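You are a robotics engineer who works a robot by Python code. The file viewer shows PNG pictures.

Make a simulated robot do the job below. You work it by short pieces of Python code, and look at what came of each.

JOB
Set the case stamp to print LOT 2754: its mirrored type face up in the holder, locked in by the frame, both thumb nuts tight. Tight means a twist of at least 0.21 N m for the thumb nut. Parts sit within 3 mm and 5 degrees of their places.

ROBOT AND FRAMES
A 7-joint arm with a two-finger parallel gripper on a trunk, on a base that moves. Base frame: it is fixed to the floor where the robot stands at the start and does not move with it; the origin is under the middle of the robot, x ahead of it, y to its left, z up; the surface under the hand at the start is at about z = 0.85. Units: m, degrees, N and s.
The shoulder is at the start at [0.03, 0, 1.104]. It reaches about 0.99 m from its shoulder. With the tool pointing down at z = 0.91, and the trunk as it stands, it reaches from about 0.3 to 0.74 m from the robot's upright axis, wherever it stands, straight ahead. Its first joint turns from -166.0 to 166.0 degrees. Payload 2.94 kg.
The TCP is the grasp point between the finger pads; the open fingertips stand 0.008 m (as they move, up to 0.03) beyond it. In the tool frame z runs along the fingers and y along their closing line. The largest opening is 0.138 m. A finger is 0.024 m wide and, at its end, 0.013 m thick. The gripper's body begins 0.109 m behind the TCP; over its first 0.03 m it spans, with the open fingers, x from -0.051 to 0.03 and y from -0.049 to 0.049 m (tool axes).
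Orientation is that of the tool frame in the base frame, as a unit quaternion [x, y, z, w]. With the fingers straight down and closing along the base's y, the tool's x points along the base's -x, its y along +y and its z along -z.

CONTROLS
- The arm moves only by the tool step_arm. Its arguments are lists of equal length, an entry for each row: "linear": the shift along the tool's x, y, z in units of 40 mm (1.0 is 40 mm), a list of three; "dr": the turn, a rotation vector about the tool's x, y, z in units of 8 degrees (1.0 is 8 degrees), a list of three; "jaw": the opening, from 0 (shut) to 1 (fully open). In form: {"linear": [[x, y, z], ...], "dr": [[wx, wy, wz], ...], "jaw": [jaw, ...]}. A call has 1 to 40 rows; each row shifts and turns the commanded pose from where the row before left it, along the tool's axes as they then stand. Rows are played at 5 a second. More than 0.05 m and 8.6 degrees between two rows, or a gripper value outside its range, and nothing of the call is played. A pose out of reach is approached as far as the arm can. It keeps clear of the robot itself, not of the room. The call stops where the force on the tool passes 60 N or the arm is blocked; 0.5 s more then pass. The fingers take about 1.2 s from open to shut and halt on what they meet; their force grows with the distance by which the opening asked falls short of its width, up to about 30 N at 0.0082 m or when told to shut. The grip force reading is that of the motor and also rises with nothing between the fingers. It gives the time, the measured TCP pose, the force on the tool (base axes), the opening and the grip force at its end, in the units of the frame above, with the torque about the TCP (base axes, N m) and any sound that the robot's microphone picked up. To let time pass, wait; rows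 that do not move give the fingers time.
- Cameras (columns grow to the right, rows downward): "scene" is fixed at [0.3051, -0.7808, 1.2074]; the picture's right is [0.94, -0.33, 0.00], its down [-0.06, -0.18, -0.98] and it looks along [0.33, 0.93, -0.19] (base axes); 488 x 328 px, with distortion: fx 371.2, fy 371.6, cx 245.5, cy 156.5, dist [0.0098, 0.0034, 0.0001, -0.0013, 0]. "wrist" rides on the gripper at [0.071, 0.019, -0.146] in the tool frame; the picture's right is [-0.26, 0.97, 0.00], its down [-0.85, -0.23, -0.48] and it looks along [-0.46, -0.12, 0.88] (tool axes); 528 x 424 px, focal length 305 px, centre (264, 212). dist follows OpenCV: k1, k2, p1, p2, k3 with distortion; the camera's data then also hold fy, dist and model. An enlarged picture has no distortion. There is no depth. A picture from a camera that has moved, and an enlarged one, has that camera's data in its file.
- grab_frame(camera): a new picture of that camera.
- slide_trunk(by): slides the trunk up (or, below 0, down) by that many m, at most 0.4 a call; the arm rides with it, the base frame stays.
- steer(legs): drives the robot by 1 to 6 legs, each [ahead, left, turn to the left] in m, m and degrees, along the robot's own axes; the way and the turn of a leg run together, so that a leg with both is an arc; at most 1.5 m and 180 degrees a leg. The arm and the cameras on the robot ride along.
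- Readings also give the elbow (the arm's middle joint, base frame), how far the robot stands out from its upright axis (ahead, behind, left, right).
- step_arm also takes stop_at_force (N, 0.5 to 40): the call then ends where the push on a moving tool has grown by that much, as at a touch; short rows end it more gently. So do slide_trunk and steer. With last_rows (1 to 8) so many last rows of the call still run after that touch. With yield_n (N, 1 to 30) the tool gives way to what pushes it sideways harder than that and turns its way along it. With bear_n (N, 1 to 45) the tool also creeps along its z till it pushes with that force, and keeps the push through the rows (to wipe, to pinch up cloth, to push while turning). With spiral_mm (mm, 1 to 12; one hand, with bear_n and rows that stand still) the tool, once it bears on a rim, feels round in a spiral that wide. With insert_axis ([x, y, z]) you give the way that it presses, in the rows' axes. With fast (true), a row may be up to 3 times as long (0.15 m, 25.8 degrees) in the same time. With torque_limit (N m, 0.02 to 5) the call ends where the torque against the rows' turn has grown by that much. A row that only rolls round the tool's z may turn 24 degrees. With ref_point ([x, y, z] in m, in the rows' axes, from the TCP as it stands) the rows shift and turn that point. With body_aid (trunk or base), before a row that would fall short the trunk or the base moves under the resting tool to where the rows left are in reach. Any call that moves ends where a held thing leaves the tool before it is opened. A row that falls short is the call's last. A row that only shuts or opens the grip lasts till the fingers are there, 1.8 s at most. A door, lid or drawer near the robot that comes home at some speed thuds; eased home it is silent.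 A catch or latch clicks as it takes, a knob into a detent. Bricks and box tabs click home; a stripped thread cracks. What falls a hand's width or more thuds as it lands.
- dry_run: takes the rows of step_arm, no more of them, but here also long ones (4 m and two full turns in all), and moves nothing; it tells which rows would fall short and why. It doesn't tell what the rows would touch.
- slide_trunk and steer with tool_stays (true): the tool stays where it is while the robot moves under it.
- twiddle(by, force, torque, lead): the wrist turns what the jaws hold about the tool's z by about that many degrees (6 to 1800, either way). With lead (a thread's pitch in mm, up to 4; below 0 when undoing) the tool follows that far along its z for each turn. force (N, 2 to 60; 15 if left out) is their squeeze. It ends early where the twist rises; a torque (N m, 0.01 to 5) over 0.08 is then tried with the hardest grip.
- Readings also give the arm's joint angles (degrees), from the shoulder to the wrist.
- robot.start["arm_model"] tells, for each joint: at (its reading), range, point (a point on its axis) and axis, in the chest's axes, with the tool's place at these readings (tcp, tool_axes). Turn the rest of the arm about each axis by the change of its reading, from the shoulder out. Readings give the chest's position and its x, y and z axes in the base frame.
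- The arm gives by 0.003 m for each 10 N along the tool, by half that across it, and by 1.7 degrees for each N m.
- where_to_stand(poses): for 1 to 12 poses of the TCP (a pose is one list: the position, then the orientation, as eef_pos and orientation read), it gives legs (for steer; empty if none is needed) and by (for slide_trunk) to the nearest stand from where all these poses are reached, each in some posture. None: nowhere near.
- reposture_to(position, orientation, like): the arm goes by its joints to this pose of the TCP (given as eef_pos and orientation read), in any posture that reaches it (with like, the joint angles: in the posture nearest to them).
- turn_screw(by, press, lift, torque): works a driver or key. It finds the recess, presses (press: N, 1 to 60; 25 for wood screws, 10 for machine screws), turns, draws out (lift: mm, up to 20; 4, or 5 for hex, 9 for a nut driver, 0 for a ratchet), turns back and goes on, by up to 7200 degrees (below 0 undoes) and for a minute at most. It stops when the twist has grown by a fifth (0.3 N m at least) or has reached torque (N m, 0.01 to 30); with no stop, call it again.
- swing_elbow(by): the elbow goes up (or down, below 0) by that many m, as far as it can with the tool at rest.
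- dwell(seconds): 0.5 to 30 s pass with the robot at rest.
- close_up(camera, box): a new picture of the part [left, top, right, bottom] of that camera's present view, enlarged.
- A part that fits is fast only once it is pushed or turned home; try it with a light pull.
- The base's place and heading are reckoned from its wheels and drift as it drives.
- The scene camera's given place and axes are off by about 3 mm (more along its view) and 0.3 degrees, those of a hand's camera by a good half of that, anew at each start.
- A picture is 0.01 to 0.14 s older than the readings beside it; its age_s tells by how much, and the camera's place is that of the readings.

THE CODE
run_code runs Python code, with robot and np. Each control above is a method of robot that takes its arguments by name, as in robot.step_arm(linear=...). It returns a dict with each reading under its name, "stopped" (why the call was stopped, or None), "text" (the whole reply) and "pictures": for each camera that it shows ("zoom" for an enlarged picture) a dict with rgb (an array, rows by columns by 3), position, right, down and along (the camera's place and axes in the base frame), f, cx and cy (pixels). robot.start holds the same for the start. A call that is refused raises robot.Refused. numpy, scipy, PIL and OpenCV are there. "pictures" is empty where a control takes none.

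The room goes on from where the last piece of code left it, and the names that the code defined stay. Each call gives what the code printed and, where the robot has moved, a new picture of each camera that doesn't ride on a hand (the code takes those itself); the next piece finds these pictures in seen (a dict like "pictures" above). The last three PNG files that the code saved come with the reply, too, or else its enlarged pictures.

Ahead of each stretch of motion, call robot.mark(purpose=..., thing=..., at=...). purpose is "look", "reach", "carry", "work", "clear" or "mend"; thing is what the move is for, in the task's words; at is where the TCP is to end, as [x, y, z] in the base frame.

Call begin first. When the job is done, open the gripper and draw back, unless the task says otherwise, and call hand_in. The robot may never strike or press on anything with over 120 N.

Request:
begin()

```text
The code runs in /workdir/runs/start0.
t: 0.0
eef_pos: [0.3016, 0.3097, 1.1375]
orientation: [0.0, 1.0, 0.0, 0.001]
ft_force: [0.0, -0.4, -0.1]
ft_torque: [-0.02, -0.01, 0.0]
grip_width: 0.1379
gripper_force: 0.1
joint angles: [-31.3, 5.0, 18.7, 99.1, -1.7, 76.1, 50.3]
elbow: [0.0791, 0.04, 1.4587]
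trunk travel left (down, up): [-0.324, 0.129]
robot x, y, heading: [0.0003, 0.0039, -0.1]
stands out: [0.353, 0.283, 0.402, 0.283]
chest position: [0.0005, -0.0004, 1.1043]
chest axes: [[1.0, 0.0, 0.0], [0.0, 1.0, 0.0], [0.0, 0.0, 1.0]]
at 0 s; pictures: scene
```

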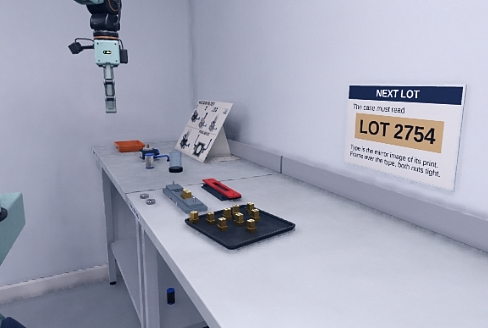

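```python
from PIL import Image
import json
def save(p,name,scale=1):
    im=Image.fromarray(np.asarray(p['rgb']).astype(np.uint8))
    if scale!=1: im=im.resize((int(im.width*scale),int(im.height*scale)),Image.LANCZOS)
    im.save(name)
print({k:v for k,v in robot.start.items() if k not in('pictures',)})
r=robot.close_up(camera='scene',box=[130,160,310,260]); save(r['pictures']['zoom'],'a.png'); print({k:v for k,v in r['pictures']['zoom'].items() if k!='rgb'}, r['pictures']['zoom']['rgb'].shape)
r=robot.close_up(camera='scene',box=[100,90,250,190]); save(r['pictures']['zoom'],'b.png')
r=robot.grab_frame(camera='wrist'); save(r['pictures']['wrist'],'c.png',2); w0=r['pictures']['wrist'];print({k:v for k,v in w0.items() if k!='rgb'})
```

```text
{'stopped': None, 'text': 't: 0.0\neef_pos: [0.3016, 0.3097, 1.1375]\norientation: [0.0, 1.0, 0.0, 0.001]\nft_force: [0.0, -0.4, -0.1]\nft_torque: [-0.02, -0.01, 0.0]\ngrip_width: 0.1379\ngripper_force: 0.1\njoint angles: [-31.3, 5.0, 18.7, 99.1, -1.7, 76.1, 50.3]\nelbow: [0.0791, 0.04, 1.4587]\ntrunk travel left (down, up): [-0.324, 0.129]\nrobot x, y, heading: [0.0003, 0.0039, -0.1]\nstands out: [0.353, 0.283, 0.402, 0.283]\nchest position: [0.0005, -0.0004, 1.1043]\nchest axes: [[1.0, 0.0, 0.0], [0.0, 1.0, 0.0], [0.0, 0.0, 1.0]]', 't': 0.0, 'eef_pos': [0.3016, 0.3097, 1.1375], 'orientation': [0.0, 1.0, 0.0, 0.001], 'ft_force': [0.0, -0.4, -0.1], 'ft_torque': [-0.02, -0.01, 0.0], 'grip_width': 0.1379, 'gripper_force': 0.1, 'joint angles': [-31.3, 5.0, 18.7, 99.1, -1.7, 76.1, 50.3], 'elbow': [0.0791, 0.04, 1.4587], 'trunk travel left (down, up)': [-0.324, 0.129], 'robot x, y, heading': [0.0003, 0.0039, -0.1], 'stands out': [0.353, 0.283, 0.402, 0.283], 'chest position': [0.0005, -0.0004, 1.1043], 'chest axes': [[1.0, 0.0, 0.0], [0.0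, 1.0, 0.0], [0.0, 0.0, 1.0]], 'arm_model': {'at': [-31.29, 5.01, 18.67, 99.14, -1.66, 76.12, 50.3], 'range': [[-164.0, 164.0], [-84.0, 118.0], [-147.0, 147.0], [2.0, 147.0], [-164.0, 164.0], [-115.0, 115.0], [-172.0, 172.0]], 'point': [[0.03, 0.0, -0.14], [0.03, 0.0, 0.0], [0.0381, 0.0049, 0.1076], [0.0788, 0.0425, 0.3558], [0.1542, 0.1318, 0.3621], [0.3018, 0.3095, 0.305], [0.3018, 0.3095, 0.235]], 'axis': [[0.0, 0.0, -1.0], [-0.5194, 0.8545, 0.0], [0.0746, 0.0454, 0.9962], [-0.7646, 0.6439, 0.028], [0.6202, 0.7468, -0.24], [-0.7694, 0.6388, -0.0002], [0.0001, -0.0002, -1.0]], 'slides': [False, False, False, False, False, False, False], 'tcp': [0.3019, 0.3095, 0.033], 'tool_axes': [[-1.0, 0.0001, -0.0001], [0.0001, 1.0, -0.0002], [0.0001, -0.0002, -1.0]]}}
{'position': array([ 0.3051, -0.7808,  1.2074]), 'right': array([ 0.9425, -0.3341,  0.    ]), 'down': array([-0.0634, -0.1789, -0.9818]), 'along': array([ 0.328 ,  0.9254, -0.1898]), 'f': 1007.6, 'cx': 312.7, 'cy': 18.7, 'age_s': 0.027} (327, 488, 3)
{'position': array([0.2319, 0.329 , 1.282 ]), 'right': array([ 0.2628,  0.9649, -0.0011]), 'down': array([ 0.8481, -0.2304,  0.477 ]), 'along': array([ 0.4601, -0.1263, -0.8788]), 'f': 305.0, 'cx': 264.0, 'cy': 212.0, 'age_s': 0.049}
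at 0 s; pictures: a.png, b.png, c.png
```

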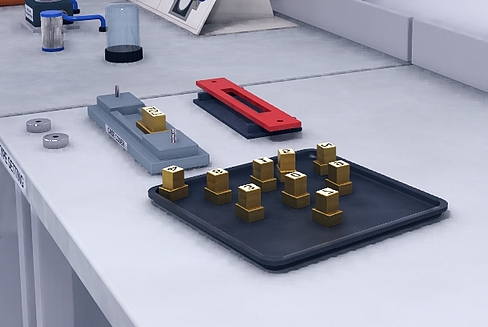

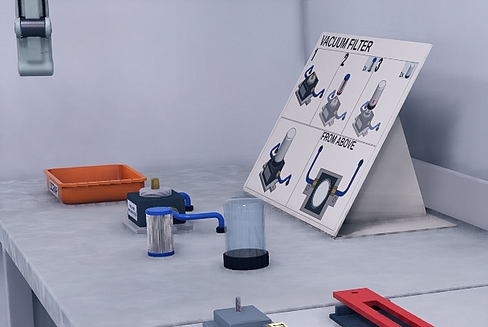

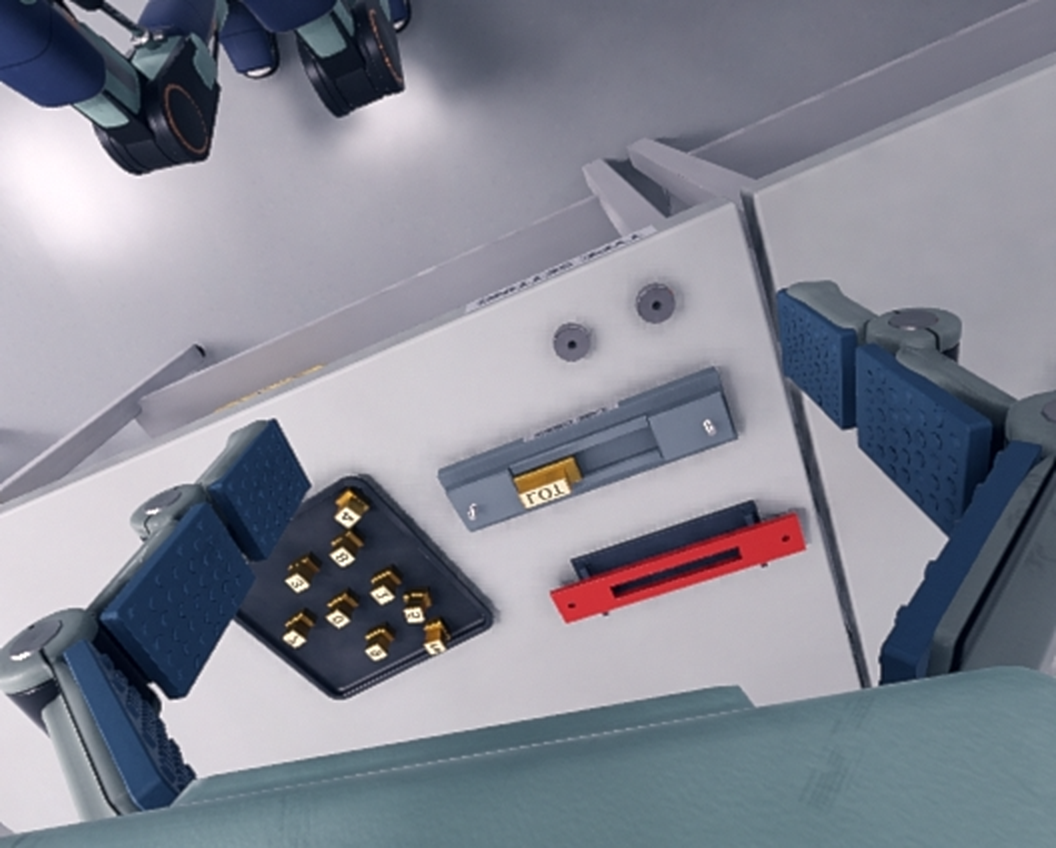

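```python
def cu(cam,box,name=None,scale=2):
    r=robot.close_up(camera=cam,box=list(box)); p=r['pictures']['zoom']
    if name: save(p,name,scale)
    return p
z_tray0=cu('wrist',[130,235,240,335],'a.png')
z_hold0=cu('wrist',[210,170,380,280],'b.png')
z_fr0=cu('wrist',[265,230,415,330],'c.png')
for p in (z_tray0,z_hold0,z_fr0): print({k:v for k,v in p.items() if k!='rgb'},p['rgb'].shape)
```

```text
{'position': array([0.2319, 0.329 , 1.282 ]), 'right': array([ 0.2628,  0.9649, -0.0011]), 'down': array([ 0.8481, -0.2304,  0.477 ]), 'along': array([ 0.4601, -0.1263, -0.8788]), 'f': 1293.3, 'cx': 599.0, 'cy': -97.5, 'age_s': 0.049} (424, 528, 3)
{'position': array([0.2319, 0.329 , 1.282 ]), 'right': array([ 0.2628,  0.9649, -0.0011]), 'down': array([ 0.8481, -0.2304,  0.477 ]), 'along': array([ 0.4601, -0.1263, -0.8788]), 'f': 947.3, 'cx': 167.7, 'cy': 171.6, 'age_s': 0.049} (424, 528, 3)
{'position': array([0.2319, 0.329 , 1.282 ]), 'right': array([ 0.2628,  0.9649, -0.0011]), 'down': array([ 0.8481, -0.2304,  0.477 ]), 'along': array([ 0.4601, -0.1263, -0.8788]), 'f': 1073.7, 'cx': -3.5, 'cy': -27.4, 'age_s': 0.049} (424, 528, 3)
at 0 s; pictures: a.png, b.png, c.png
```

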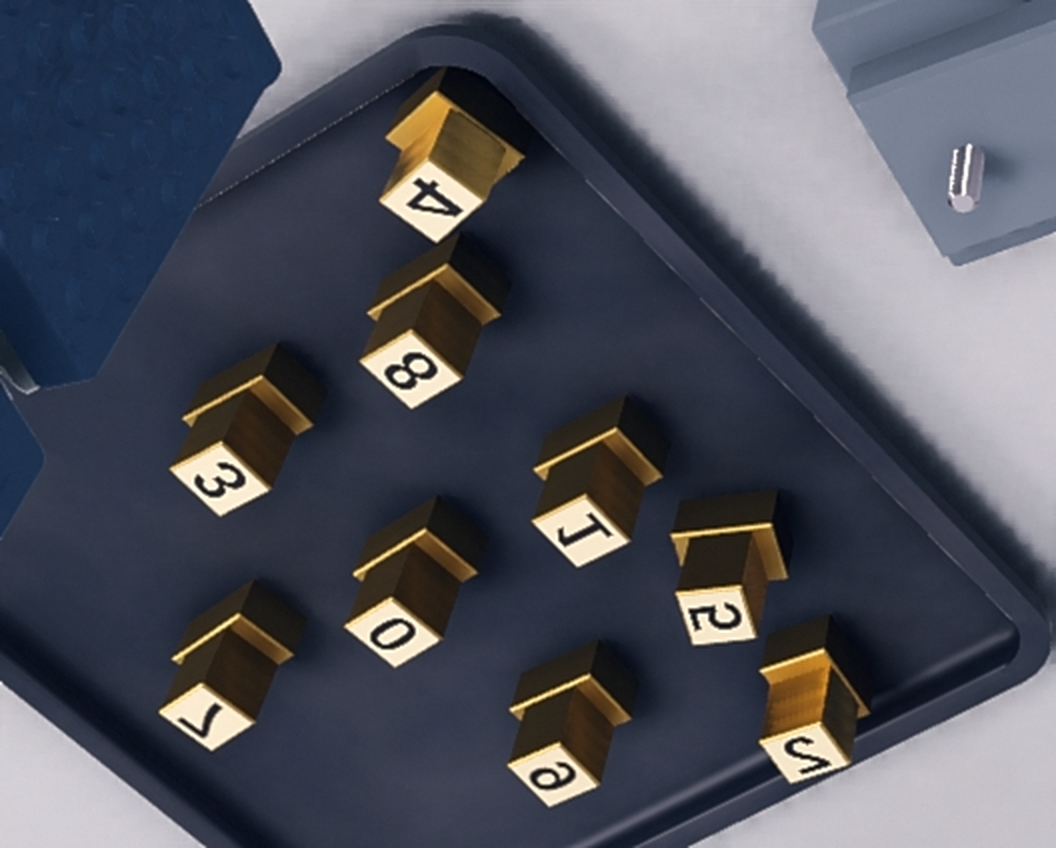

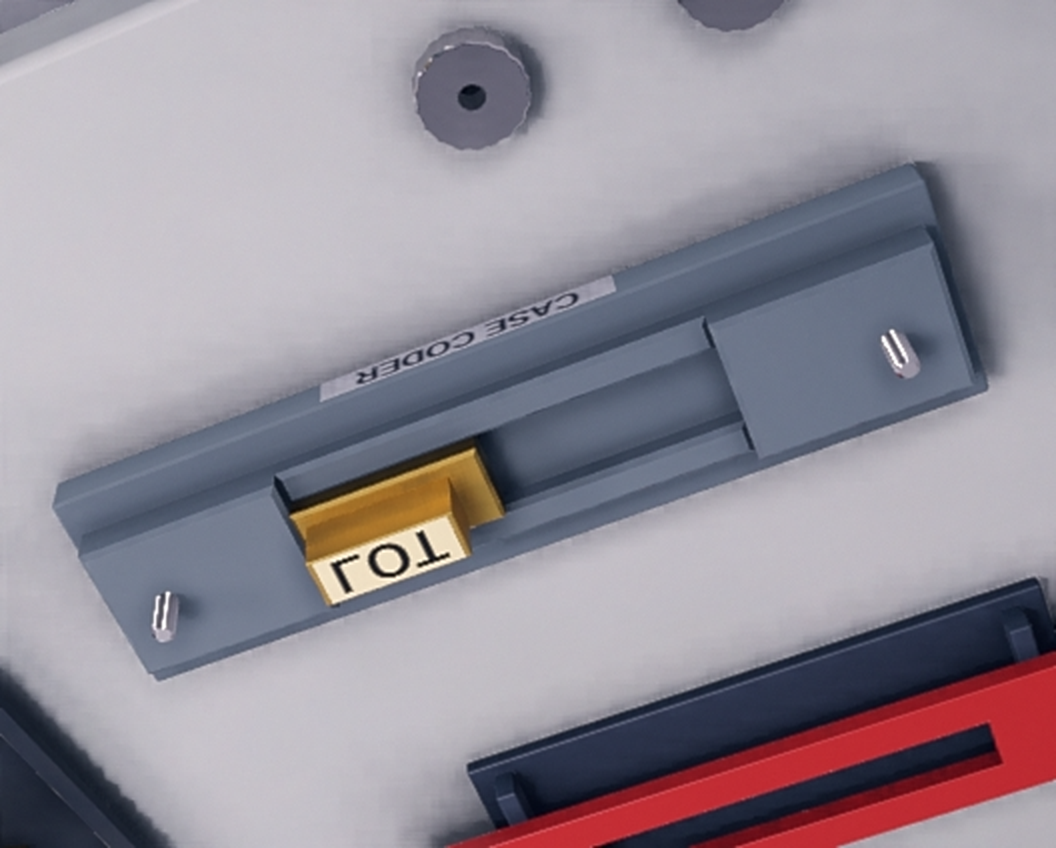

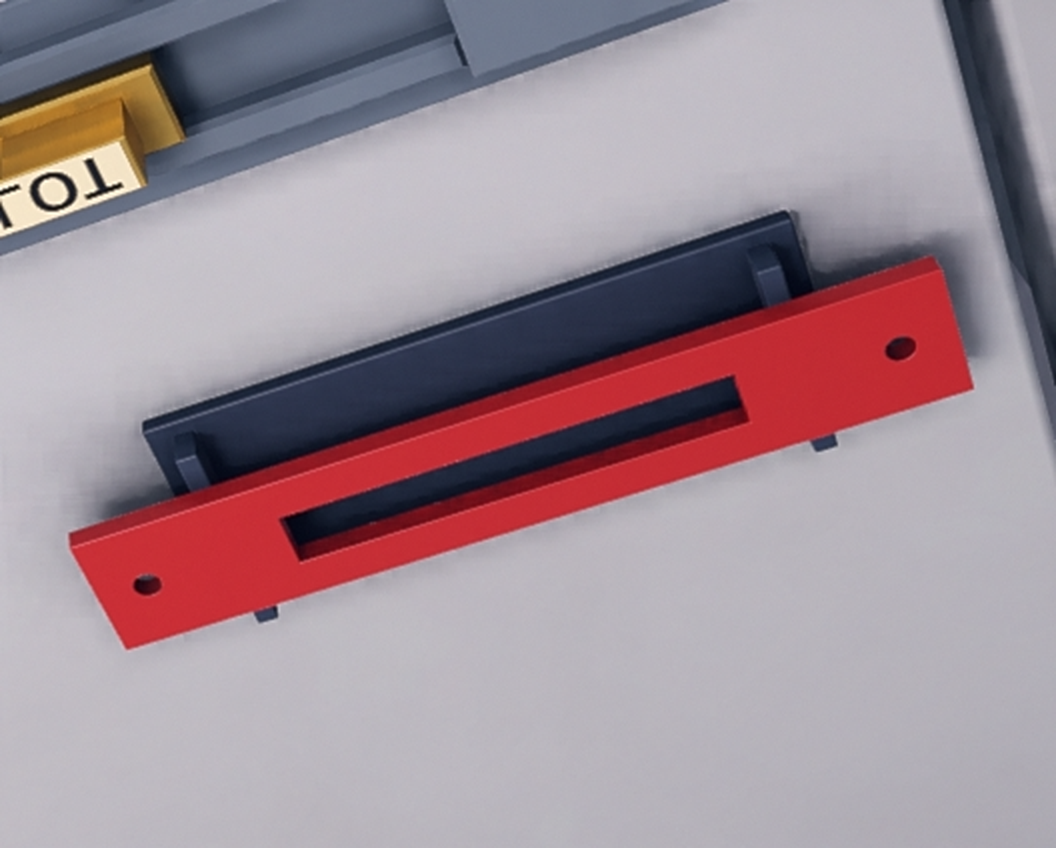

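```python
s_hold=cu('scene',[155,172,215,216],'a.png')
s_tray=cu('scene',[183,195,268,240],'b.png')
s_sign=cu('scene',[335,75,475,200],'c.png')
for p in (s_hold,s_tray): print({k:v for k,v in p.items() if k!='rgb'},p['rgb'].shape)
```

```text
{'position': array([ 0.3051, -0.7808,  1.2074]), 'right': array([ 0.9425, -0.3341,  0.    ]), 'down': array([-0.0634, -0.1789, -0.9818]), 'along': array([ 0.328 ,  0.9254, -0.1898]), 'f': 2767.2, 'cx': 694.5, 'cy': -115.4, 'age_s': 0.027} (327, 488, 3)
{'position': array([ 0.3051, -0.7808,  1.2074]), 'right': array([ 0.9425, -0.3341,  0.    ]), 'down': array([-0.0634, -0.1789, -0.9818]), 'along': array([ 0.328 ,  0.9254, -0.1898]), 'f': 2131.5, 'cx': 358.4, 'cy': -186.1, 'age_s': 0.027} (327, 488, 3)
at 0 s; pictures: a.png, b.png, c.png
```

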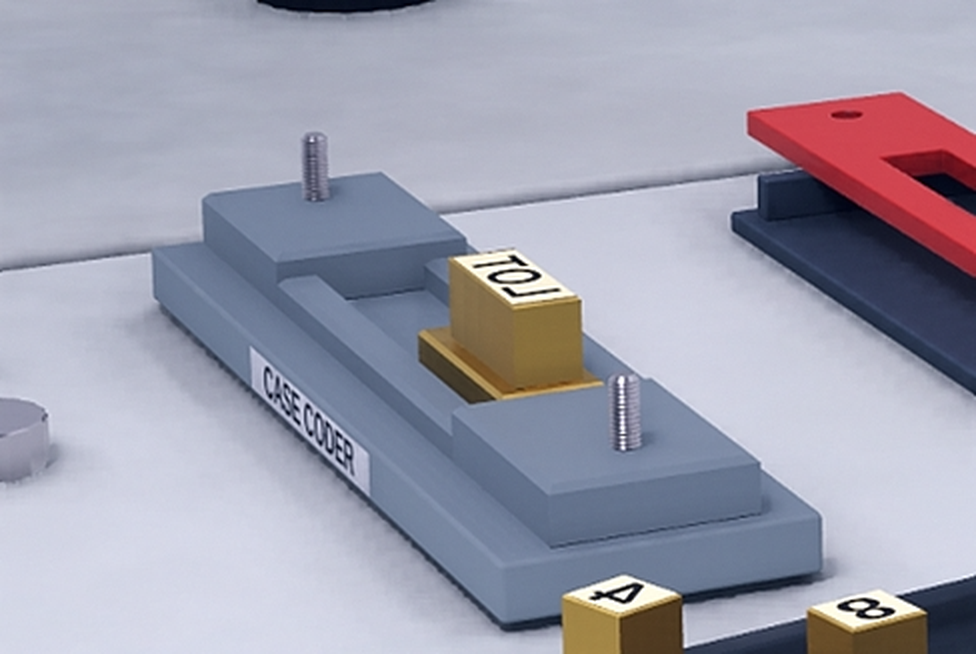

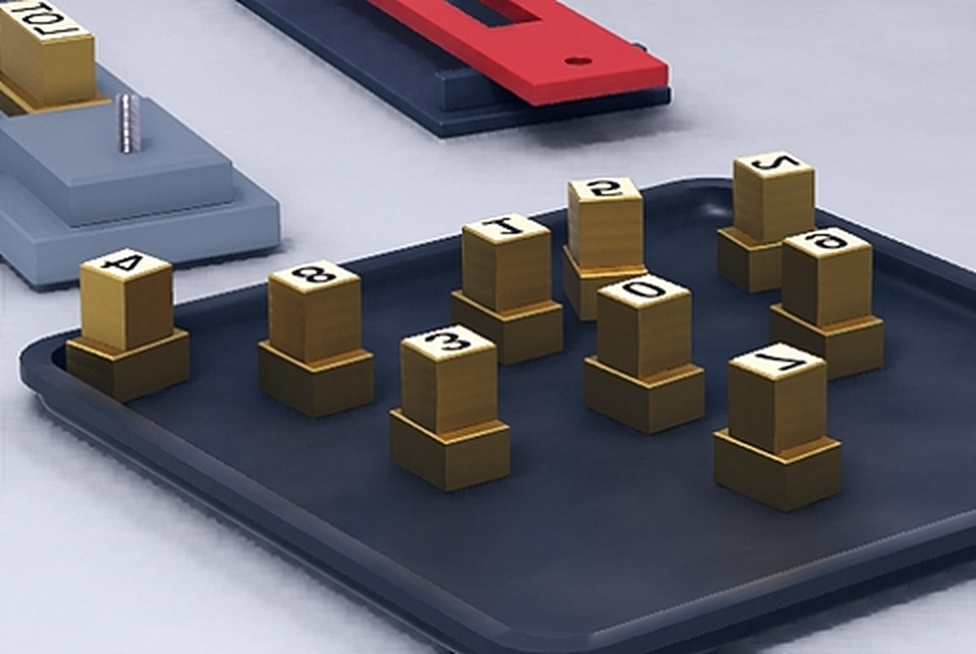

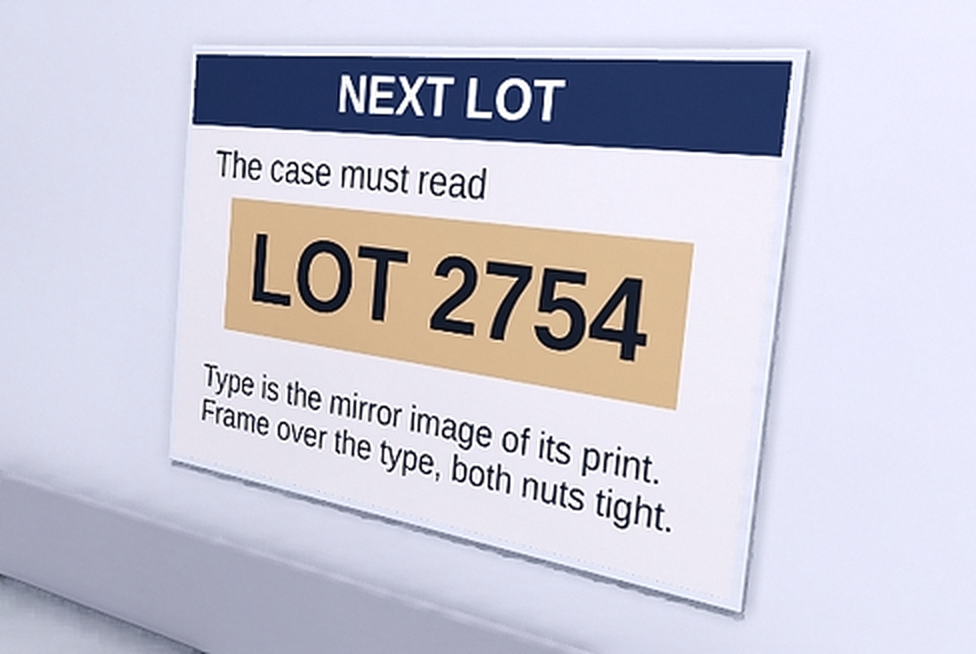

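```python
import cv2
from scipy.spatial.transform import Rotation as Rot
np.set_printoptions(precision=4,suppress=True,linewidth=150)
def ray(p,u,v,s=2):
    u=u/s; v=v/s
    d=np.array(p['along'])+np.array(p['right'])*(u-p['cx'])/p['f']+np.array(p['down'])*(v-p['cy'])/p['f']
    return np.array(p['position'],float),d/np.linalg.norm(d)
def onz(p,u,v,z,s=2):
    o,d=ray(p,u,v,s); return o+d*(z-o[2])/d[2]
def tri(*obs):
    A=np.zeros((3,3));b=np.zeros(3);R=[]
    for ob in obs:
        o,d=ray(*ob); M=np.eye(3)-np.outer(d,d); A+=M;b+=M@o;R.append((o,M))
    x=np.linalg.solve(A,b)
    return x,[round(float(np.linalg.norm(M@(x-o)))*1000,1) for o,M in R]
def proj(p,X,s=2):
    X=np.asarray(X,float)-np.array(p['position'])
    z=X@np.array(p['along'])
    return np.stack([(X@np.array(p['right'])/z*p['f']+p['cx'])*s,(X@np.array(p['down'])/z*p['f']+p['cy'])*s],-1)
print('stud R top',tri((z_hold0,163,633),(s_hold,624,377)))
print('stud R base',tri((z_hold0,170,598),(s_hold,627,446)))
print('stud L top',tri((z_hold0,906,367),(s_hold,314,134)))
print('stud L base',tri((z_hold0,892,338),(s_hold,316,197)))
print('LOT top corners')
for a,b in [((306,562),(512,306)),((330,605),(581,296)),((471,555),(513,248)),((450,513),(449,257))]:
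    print(tri((z_hold0,*a),(s_hold,*b)))
print('blocks')
T={'4':((433,202),(126,264)),'8':((411,370),(314,274)),'3':((221,479),(448,342)),'1':((581,530),(506,227)),'0':((394,633),(644,290)),'7':((208,716),(776,360)),'5':((716,616),(604,189)),'2':((806,753),(773,163)),'6':((554,773),(827,240))}
for k,(a,b) in T.items(): print(k,tri((z_tray0,*a),(s_tray,*b)))
print('frame hole R',tri((z_fr0,147,584),(s_tray,578,61)))
print('frame hole L',tri((z_fr0,900,348),(s_hold,846,115)))
print('block R corner',tri((z_hold0,79,555),(s_hold,550,493)), tri((z_hold0,151,672),(s_hold,760,463)))
print('base corner',tri((z_hold0,54,505),(s_hold,503,565)), tri((z_hold0,158,680),(s_hold,821,513)))
```

```text
stud R top (array([0.503 , 0.2098, 0.8973]), [0.7, 0.7])
stud R base (array([0.5031, 0.2106, 0.8832]), [1.1, 1.1])
stud L top (array([0.474 , 0.3998, 0.8997]), [1.1, 1.1])
stud L base (array([0.474 , 0.4002, 0.8855]), [1.0, 1.0])
LOT top corners
(array([0.4895, 0.2512, 0.9007]), [1.0, 1.0])
(array([0.5035, 0.2534, 0.9008]), [1.0, 1.0])
(array([0.4974, 0.2907, 0.9012]), [0.7, 0.7])
(array([0.4842, 0.2886, 0.9012]), [0.7, 0.7])
blocks
4 (array([0.4821, 0.1111, 0.8897]), [0.4, 0.4])
8 (array([0.5194, 0.0905, 0.8897]), [0.8, 0.8])
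3 (array([0.536 , 0.0417, 0.889 ]), [0.7, 0.7])
1 (array([0.5681, 0.1067, 0.8894]), [1.1, 1.1])
0 (array([0.5849, 0.0579, 0.889 ]), [0.8, 0.8])
7 (array([0.5975, 0.0092, 0.8887]), [0.9, 0.9])
5 (array([0.5976, 0.125 , 0.8895]), [0.9, 0.9])
2 (array([0.6412, 0.1295, 0.8895]), [1.1, 1.1])
6 (array([0.6335, 0.0742, 0.889 ]), [1.3, 1.3])
frame hole R (array([0.634 , 0.26  , 0.8783]), [1.1, 1.1])
frame hole L (array([0.6052, 0.4504, 0.88  ]), [1.3, 1.3])
block R corner (array([0.4848, 0.1919, 0.882 ]), [1.0, 1.0]) (array([0.5258, 0.1979, 0.8814]), [0.9, 0.9])
base corner (array([0.475 , 0.187 , 0.8709]), [0.8, 0.8]) (array([0.5367, 0.1955, 0.8711]), [1.1, 1.1])
at 0 s; pictures: none, as the robot has not moved
```

```python
def ortho(p,cx,cy,z,half=0.02,res=0.00005,grid=0.005,halfy=None):
    # top view: image up = +x, image left = +y
    hy=half if halfy is None else halfy
    n=int(round(2*half/res)); m=int(round(2*hy/res))
    xs=cx+half-(np.arange(n)+.5)*res; ys=cy+hy-(np.arange(m)+.5)*res
    X,Y=np.meshgrid(xs,ys,indexing='ij')
    P=np.stack([X,Y,np.full_like(X,z)],-1)
    uv=proj(p,P,1).astype(np.float32)-0.5
    im=cv2.remap(np.asarray(p['rgb']).astype(np.uint8),uv[...,0],uv[...,1],cv2.INTER_CUBIC)
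    return im
def zoom_at(cam,X,half_px=44,name=None):
    p=robot.grab_frame(camera=cam)['pictures'][cam]
    u,v=proj(p,X,1); H,W=p['rgb'].shape[:2]
    hw=half_px; hh=half_px*H/W
    u=np.clip(u,hw,W-hw); v=np.clip(v,hh,H-hh)
    return cu(cam,[int(round(u-hw)),int(round(v-hh)),int(round(u+hw)),int(round(v+hh))],name)
Image.fromarray(ortho(z_tray0,0.56,0.07,0.8895,half=0.1,res=0.0002)).save('a.png')
Image.fromarray(ortho(z_hold0,0.49,0.305,0.901,half=0.05,res=0.00025,halfy=0.14)).save('b.png')
P0={k:tri((z_tray0,*a),(s_tray,*b))[0] for k,(a,b) in T.items()}
ims=[];Z0={}
for k in '2754':
    Z0[k]=zoom_at('wrist',P0[k])
    ims.append(ortho(Z0[k],*P0[k],half=0.015,res=0.00006))
Image.fromarray(np.vstack([np.hstack(ims[:2]),np.hstack(ims[2:])])).save('c.png')
```

```text
at 0 s; pictures: a.png, b.png, c.png
```

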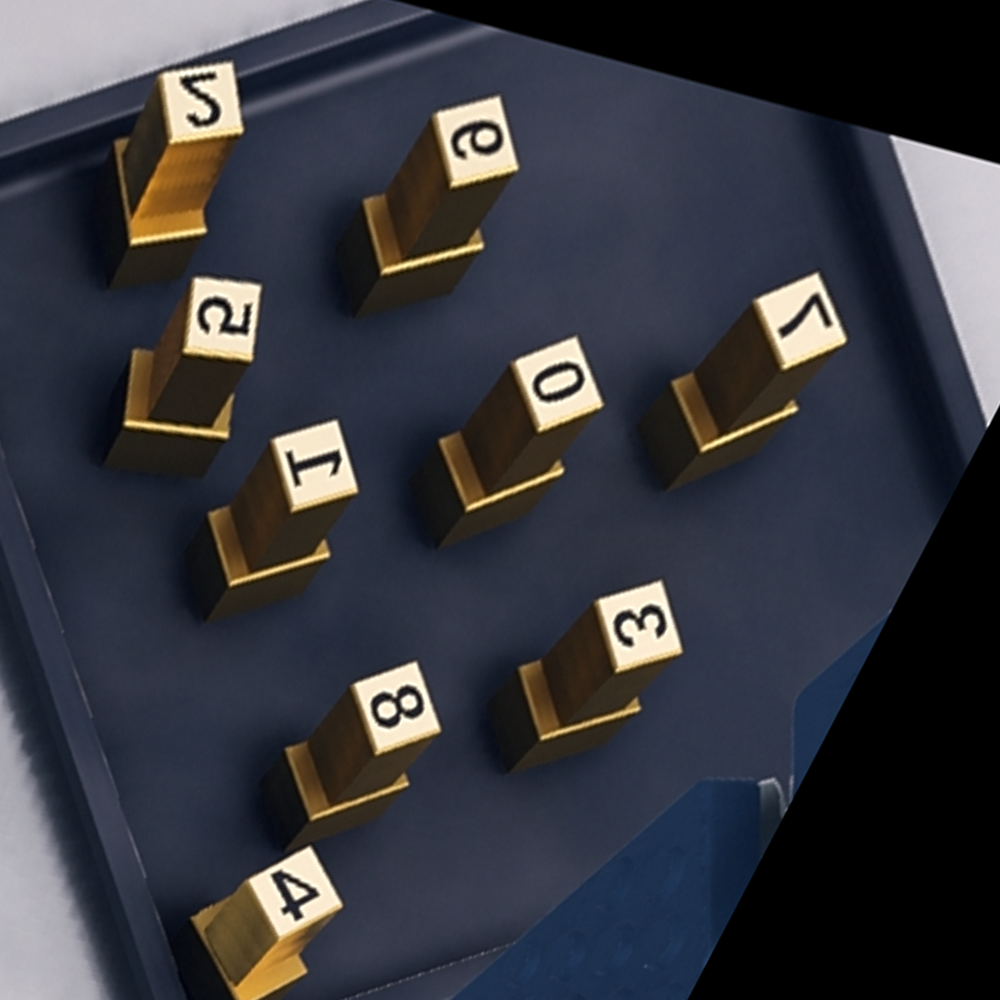

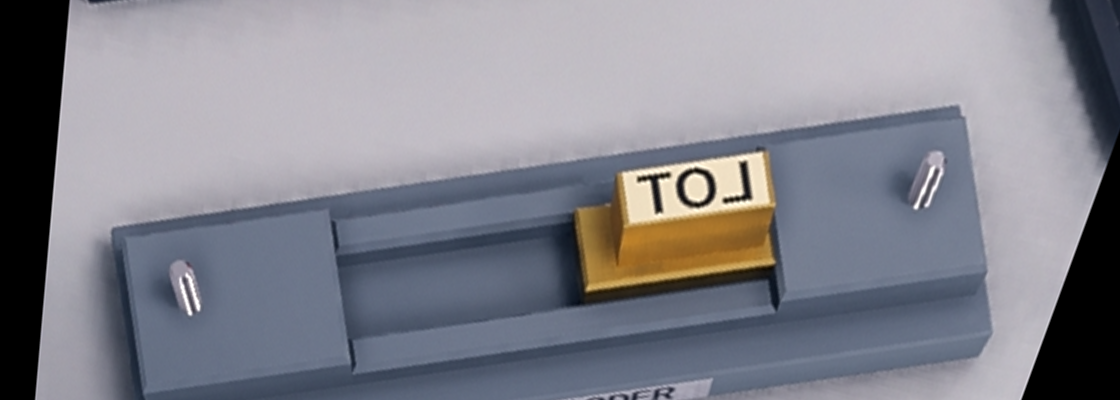

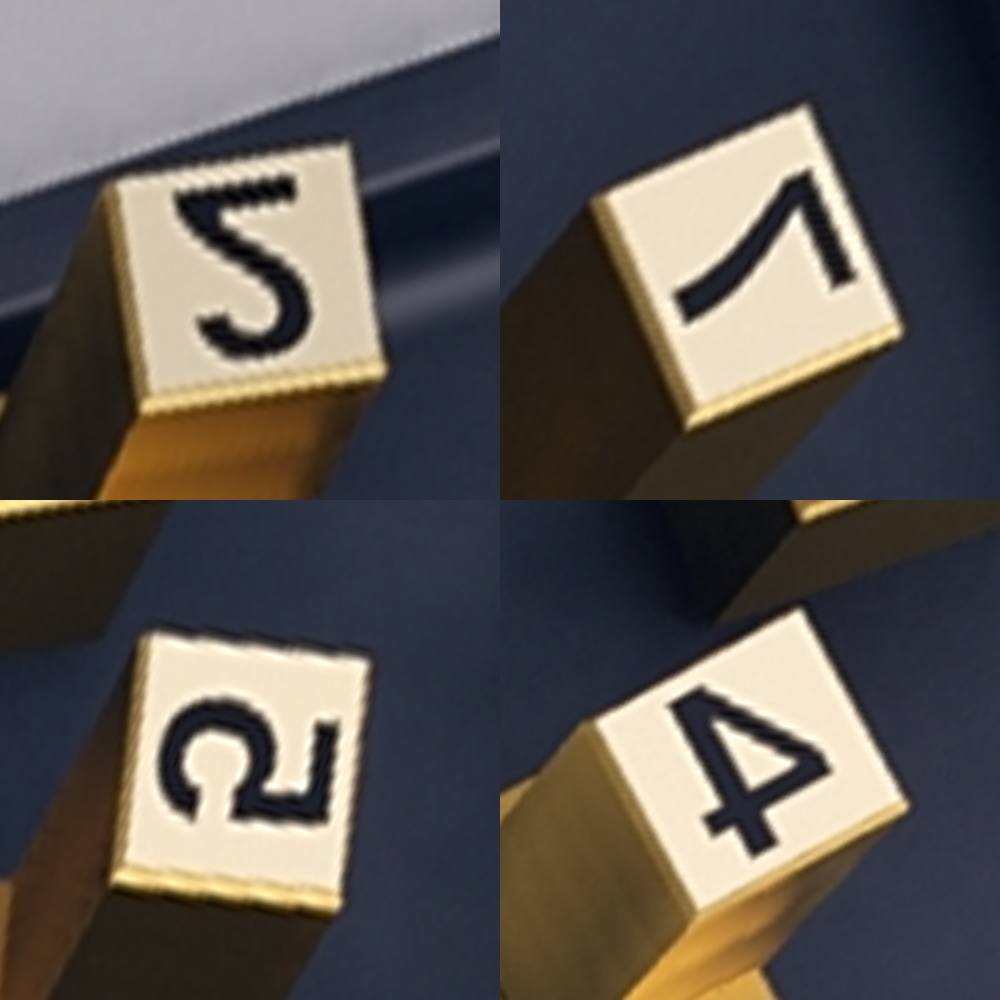

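```python
import time
def mosaic(cam,box,k=6):
    # one large virtual picture (k times enlarged) of box
    l,t,r_,b=[int(x) for x in box]
    W,H=(528,424) if cam=='wrist' else (488,328)
    f0,cx0,cy0=(305.,264.,212.) if cam=='wrist' else (371.4,245.5,156.5)
    tw=int(W/k); th=int(H/k)
    l=max(l,0);t=max(t,0);r_=min(r_,W);b=min(b,H)
    out=np.zeros(((b-t)*k,(r_-l)*k,3),np.uint8); best=np.full(out.shape[:2],-1e9)
    M=dict(f=f0*k,cx=(cx0-l)*k,cy=(cy0-t)*k)
    U,V=np.meshgrid(np.arange(out.shape[1])+.5,np.arange(out.shape[0])+.5)
    nx=max(1,int(np.ceil((r_-l-4)/(tw-4)))); ny=max(1,int(np.ceil((b-t-4)/(th-4))))
    for x0 in np.linspace(l,max(l,r_-tw),nx):
        for y0 in np.linspace(t,max(t,b-th),ny):
            x0=int(min(x0,W-tw));y0=int(min(y0,H-th))
            p=cu(cam,[x0,y0,x0+tw,y0+th])
            u=(U-M['cx'])/M['f']*p['f']+p['cx']; v=(V-M['cy'])/M['f']*p['f']+p['cy']
            h,w=p['rgb'].shape[:2]
            sc=np.minimum(np.minimum(u,w-u),np.minimum(v,h-v))
            m=sc>best
            im=cv2.remap(np.asarray(p['rgb']).astype(np.uint8),(u-.5).astype(np.float32),(v-.5).astype(np.float32),cv2.INTER_CUBIC,borderMode=cv2.BORDER_REPLICATE)
            out[m]=im[m]; best[m]=sc[m]
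    M.update(rgb=out,**{q:np.array(p[q]) for q in('position','right','down','along')})
    return M
t0=time.time()
V0=mosaic('wrist',[130,130,415,340]); V0['tcp']=np.array(robot.start['eef_pos']); V0['q']=np.array(robot.start['orientation'])
S0=mosaic('scene',[135,170,275,240])
print(time.time()-t0)
save(V0,'a.png'); save(S0,'b.png',1.5)
sf=cu('scene',[70,60,150,120],'c.png')
```

```text
8.07011079788208
at 0 s; pictures: a.png, b.png, c.png
```

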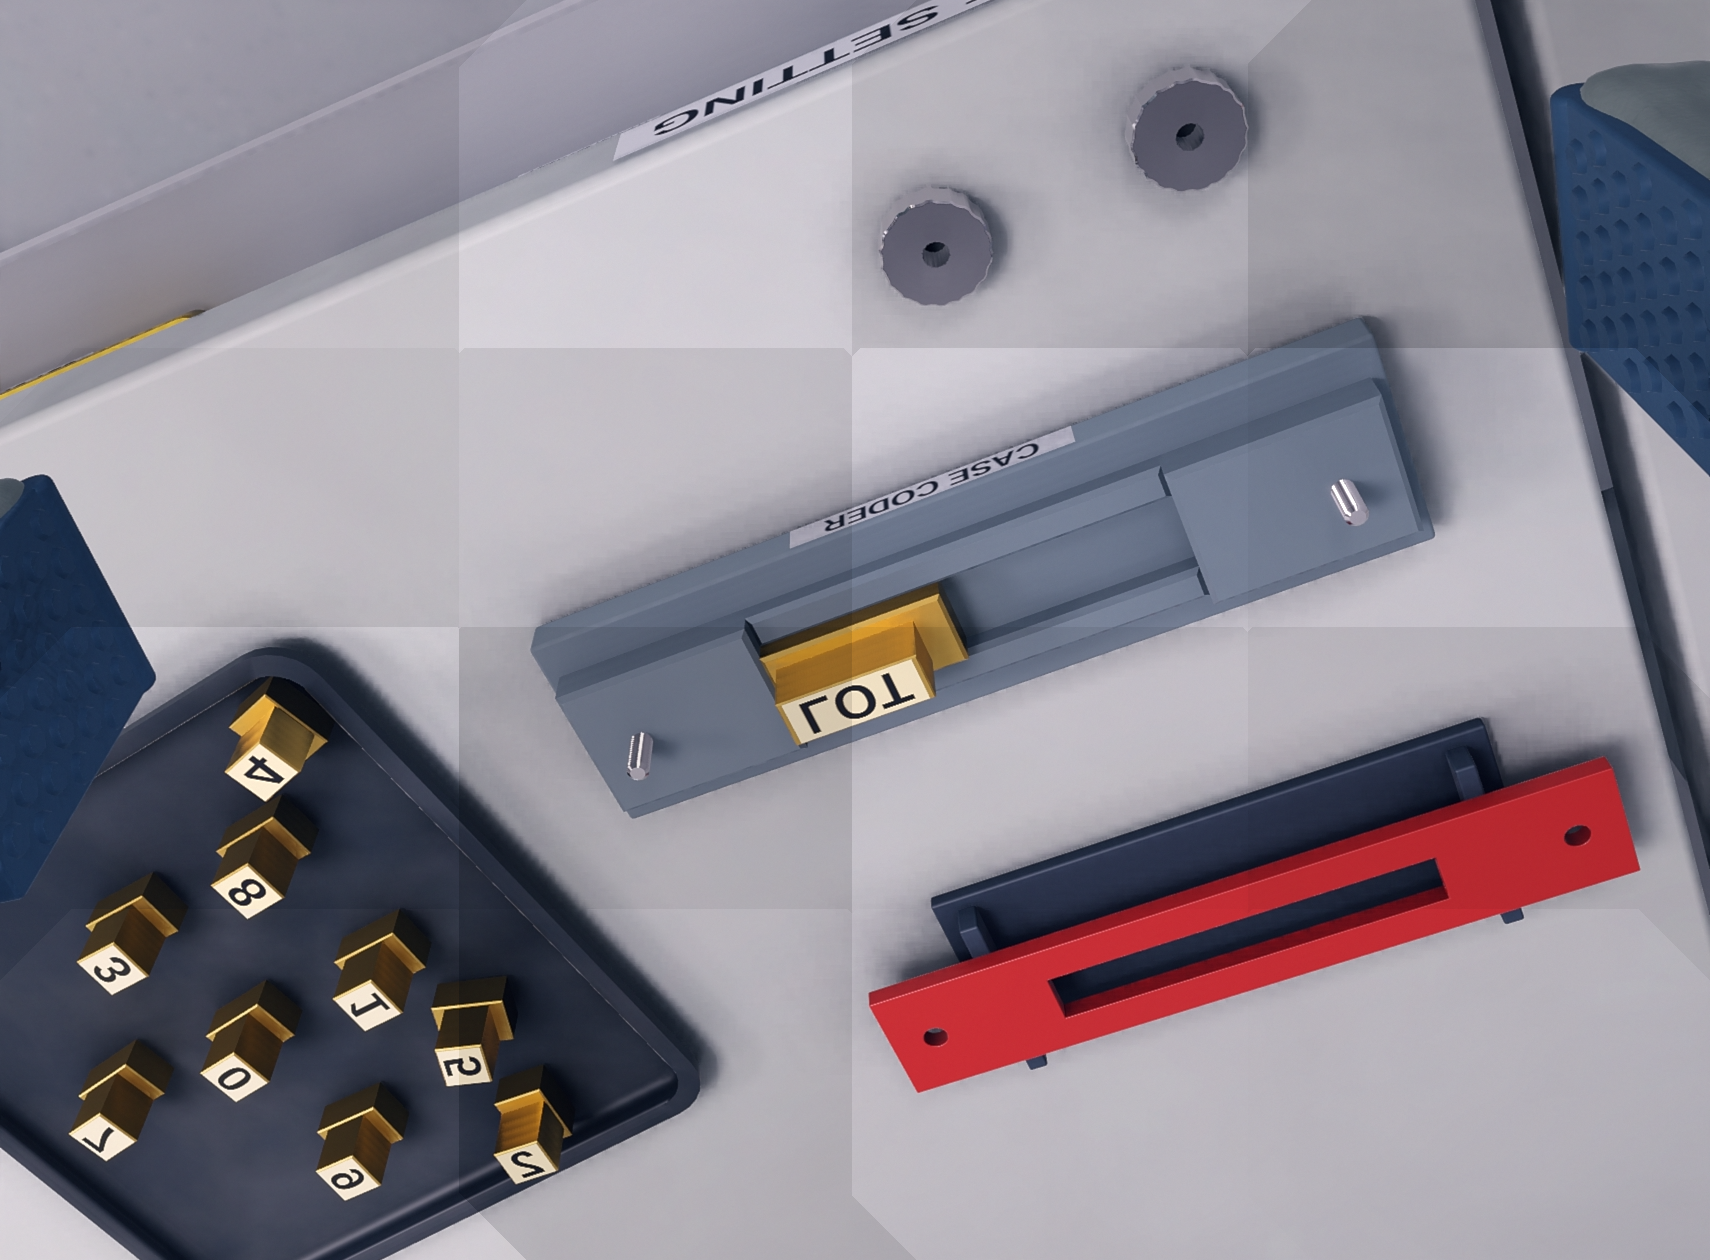

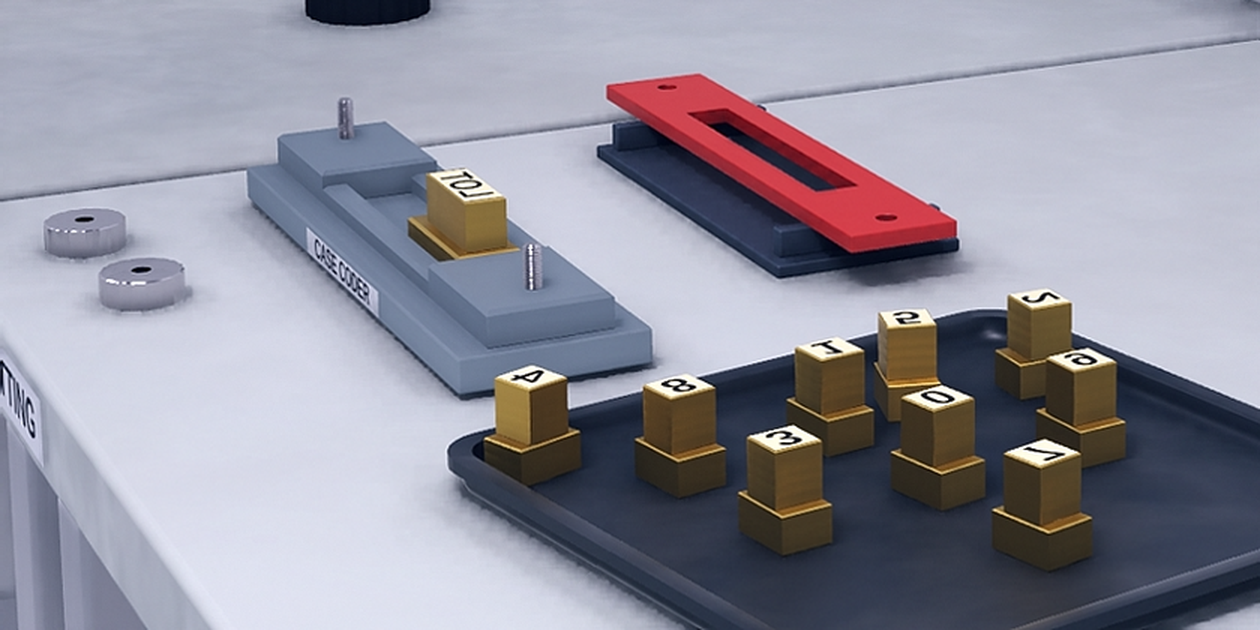

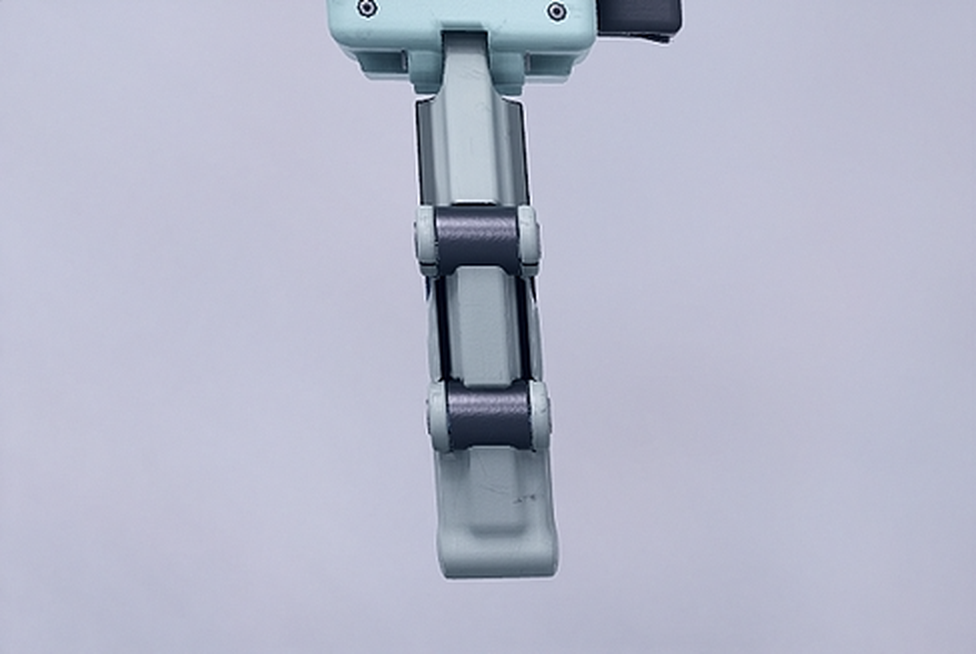

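```python
R0=Rot.from_quat([0,1,0,0])
def Rpsi(psi): return Rot.from_euler('z',psi,degrees=True)*R0
def hd(a): a=np.radians(a); return np.array([np.cos(a),np.sin(a),0.])
class St: pass
st=St(); st.r=robot.start; st.psi=0.; st.jaw=1.0
st.p=np.array(robot.start['eef_pos']); st.R=Rot.from_quat(robot.start['orientation'])
def psi_of(R,near=0):
    y=R.apply([0,1,0]); a=np.degrees(np.arctan2(y[1],y[0]))-90
    return a+360*round((near-a)/360)
def rows_from(poses,p=None,R=None):
    p=st.p.copy() if p is None else p; R=st.R if R is None else R
    L=[];D=[];J=[]
    for (q,Rq,j) in poses:
        L.append((R.inv().apply(np.array(q)-p)/0.04).tolist()); D.append((np.degrees((R.inv()*Rq).as_rotvec())/8).tolist()); J.append(float(np.clip(j,0,1)))
        p=np.array(q);R=Rq
    return dict(linear=L,dr=D,jaw=J)
def plan(wps,v=0.036,w=7.8,smooth=2,ease=True):
    # wps: (pos,psi,jaw[,v]); corners rounded, ends eased
    K=[np.r_[st.p,st.psi,st.jaw]]; Ts=[0]
    for wp in wps:
        k=np.r_[wp[0],wp[1],wp[2]]; vv=wp[3] if len(wp)>3 else v
        Ts.append(Ts[-1]+max(np.linalg.norm(k[:3]-K[-1][:3])/vv,abs(k[3]-K[-1][3])/w,0.3)); K.append(k)
    K=np.array(K);Ts=np.array(Ts)
    tot=Ts[-1]+smooth; n=max(1,int(np.ceil(tot-1e-6)))
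    out=[]
    for i in range(1,n+1):
        t=tot*i/n; ss=t-np.linspace(0,smooth,21)
        k=np.array([np.interp(ss,Ts,K[:,c]).mean() for c in range(5)])
        out.append((k[:3],Rpsi(k[3]),k[4],k[3]))
    return out
def show(r):
    R=Rot.from_quat(r['orientation'])
    print('t',r['t'],'pos',r['eef_pos'],'psi %.2f'%psi_of(R,st.psi),'zax',R.apply([0,0,1]),'F',r['ft_force'],'T',r['ft_torque'],'w',r['grip_width'],'gf',r['gripper_force'],'stop',r['stopped'])
    print('   q',r['joint angles'],'cmd',st.p, {k:v for k,v in r.items() if k not in robot.start and k!='pictures'})
def sync(r):
    st.r=r; st.p=np.array(r['eef_pos']); st.R=Rot.from_quat(r['orientation']); st.psi=psi_of(st.R,st.psi)
def run(ps,**kw):
    for i in range(0,len(ps),40):
        ch=ps[i:i+40]
        r=robot.step_arm(**rows_from([c[:3] for c in ch]),**kw); st.r=r
        st.p=np.array(ch[-1][0]); st.R=ch[-1][1]; st.jaw=ch[-1][2]; st.psi=ch[-1][3]
        if r['stopped']: 
            show(r); sync(r); return r
    show(r); return r
def go(wps,v=0.036,smooth=2,**kw): return run(plan(wps,v=v,smooth=smooth),**kw)
def dry(wps):
    ps=[];psi=st.psi;p=st.p
    for wp in wps:
        n=int(abs(wp[1]-psi)//90)+1
        for i in range(1,n+1): ps.append((p+(np.array(wp[0])-p)*i/n,Rpsi(psi+(wp[1]-psi)*i/n),0.3))
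        psi=wp[1];p=np.array(wp[0])
    print(robot.dry_run(**rows_from(ps))['text'])
print('nutA',tri((V0,936,254,1),(S0,142,270,1.5)),'nutB',tri((V0,1189,136,1),(S0,85,219,1.5)))
dry([([0.642,0.125,0.96],-80),([0.642,0.125,0.905],-80),([0.642,0.125,0.96],-80),([0.488,0.31,0.97],98.7),([0.488,0.31,0.915],98.7),([0.6,0.01,0.96],24),([0.6,0.01,0.905],24),([0.48,0.11,0.905],118),([0.62,0.355,0.96],98.7),([0.62,0.355,0.895],98.7),([0.41,0.39,0.89],98.7)])
```

```text
nutA (array([0.3939, 0.3173, 0.8691]), [0.2, 0.2]) nutB (array([0.3806, 0.3805, 0.8701]), [0.2, 0.2])
every row is in reach
at 0 s; pictures: scene
```

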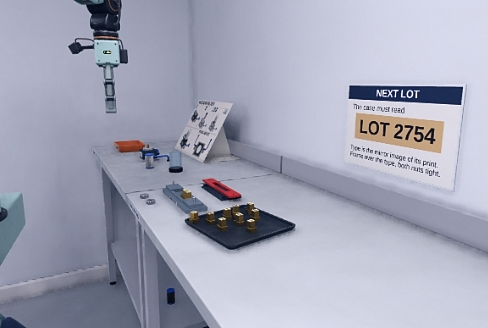

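```python
g2=P0['2']+0.0045*hd(280)
robot.mark(purpose='reach',thing='type 2',at=[float(g2[0]),float(g2[1]),0.906])
r=go([([g2[0],g2[1],0.95],-80,0.030/0.138)],smooth=3)
def view(box=[150,140,400,400],k=4):
    V=mosaic('wrist',box,k); V['tcp']=np.array(st.r['eef_pos']); V['q']=np.array(st.r['orientation']); V['w']=st.r['grip_width']; return V
w=robot.grab_frame(camera='wrist')['pictures']['wrist']; save(w,'a.png',2)
V1=view([150,100,450,380],4); save(V1,'b.png')
s1=zoom_at('scene',[g2[0],g2[1],0.92],40,'c.png')
```

```text
t 3.6 pos [0.6432, 0.1245, 0.9506] psi -80.18 zax [ 0.0031 -0.0026 -1.    ] F [-0.4, -0.2, -0.4] T [-0.01, 0.01, 0.0] w 0.0287 gf 0.1 stop None
   q [-14.1, 47.4, -4.7, 64.9, 3.6, 67.8, 89.8] cmd [0.642  0.1251 0.95  ] {"joints allow a turn about the tool's z of": [100.0, -290.0]}
at 4 s; pictures: scene, a.png, b.png, c.png
```

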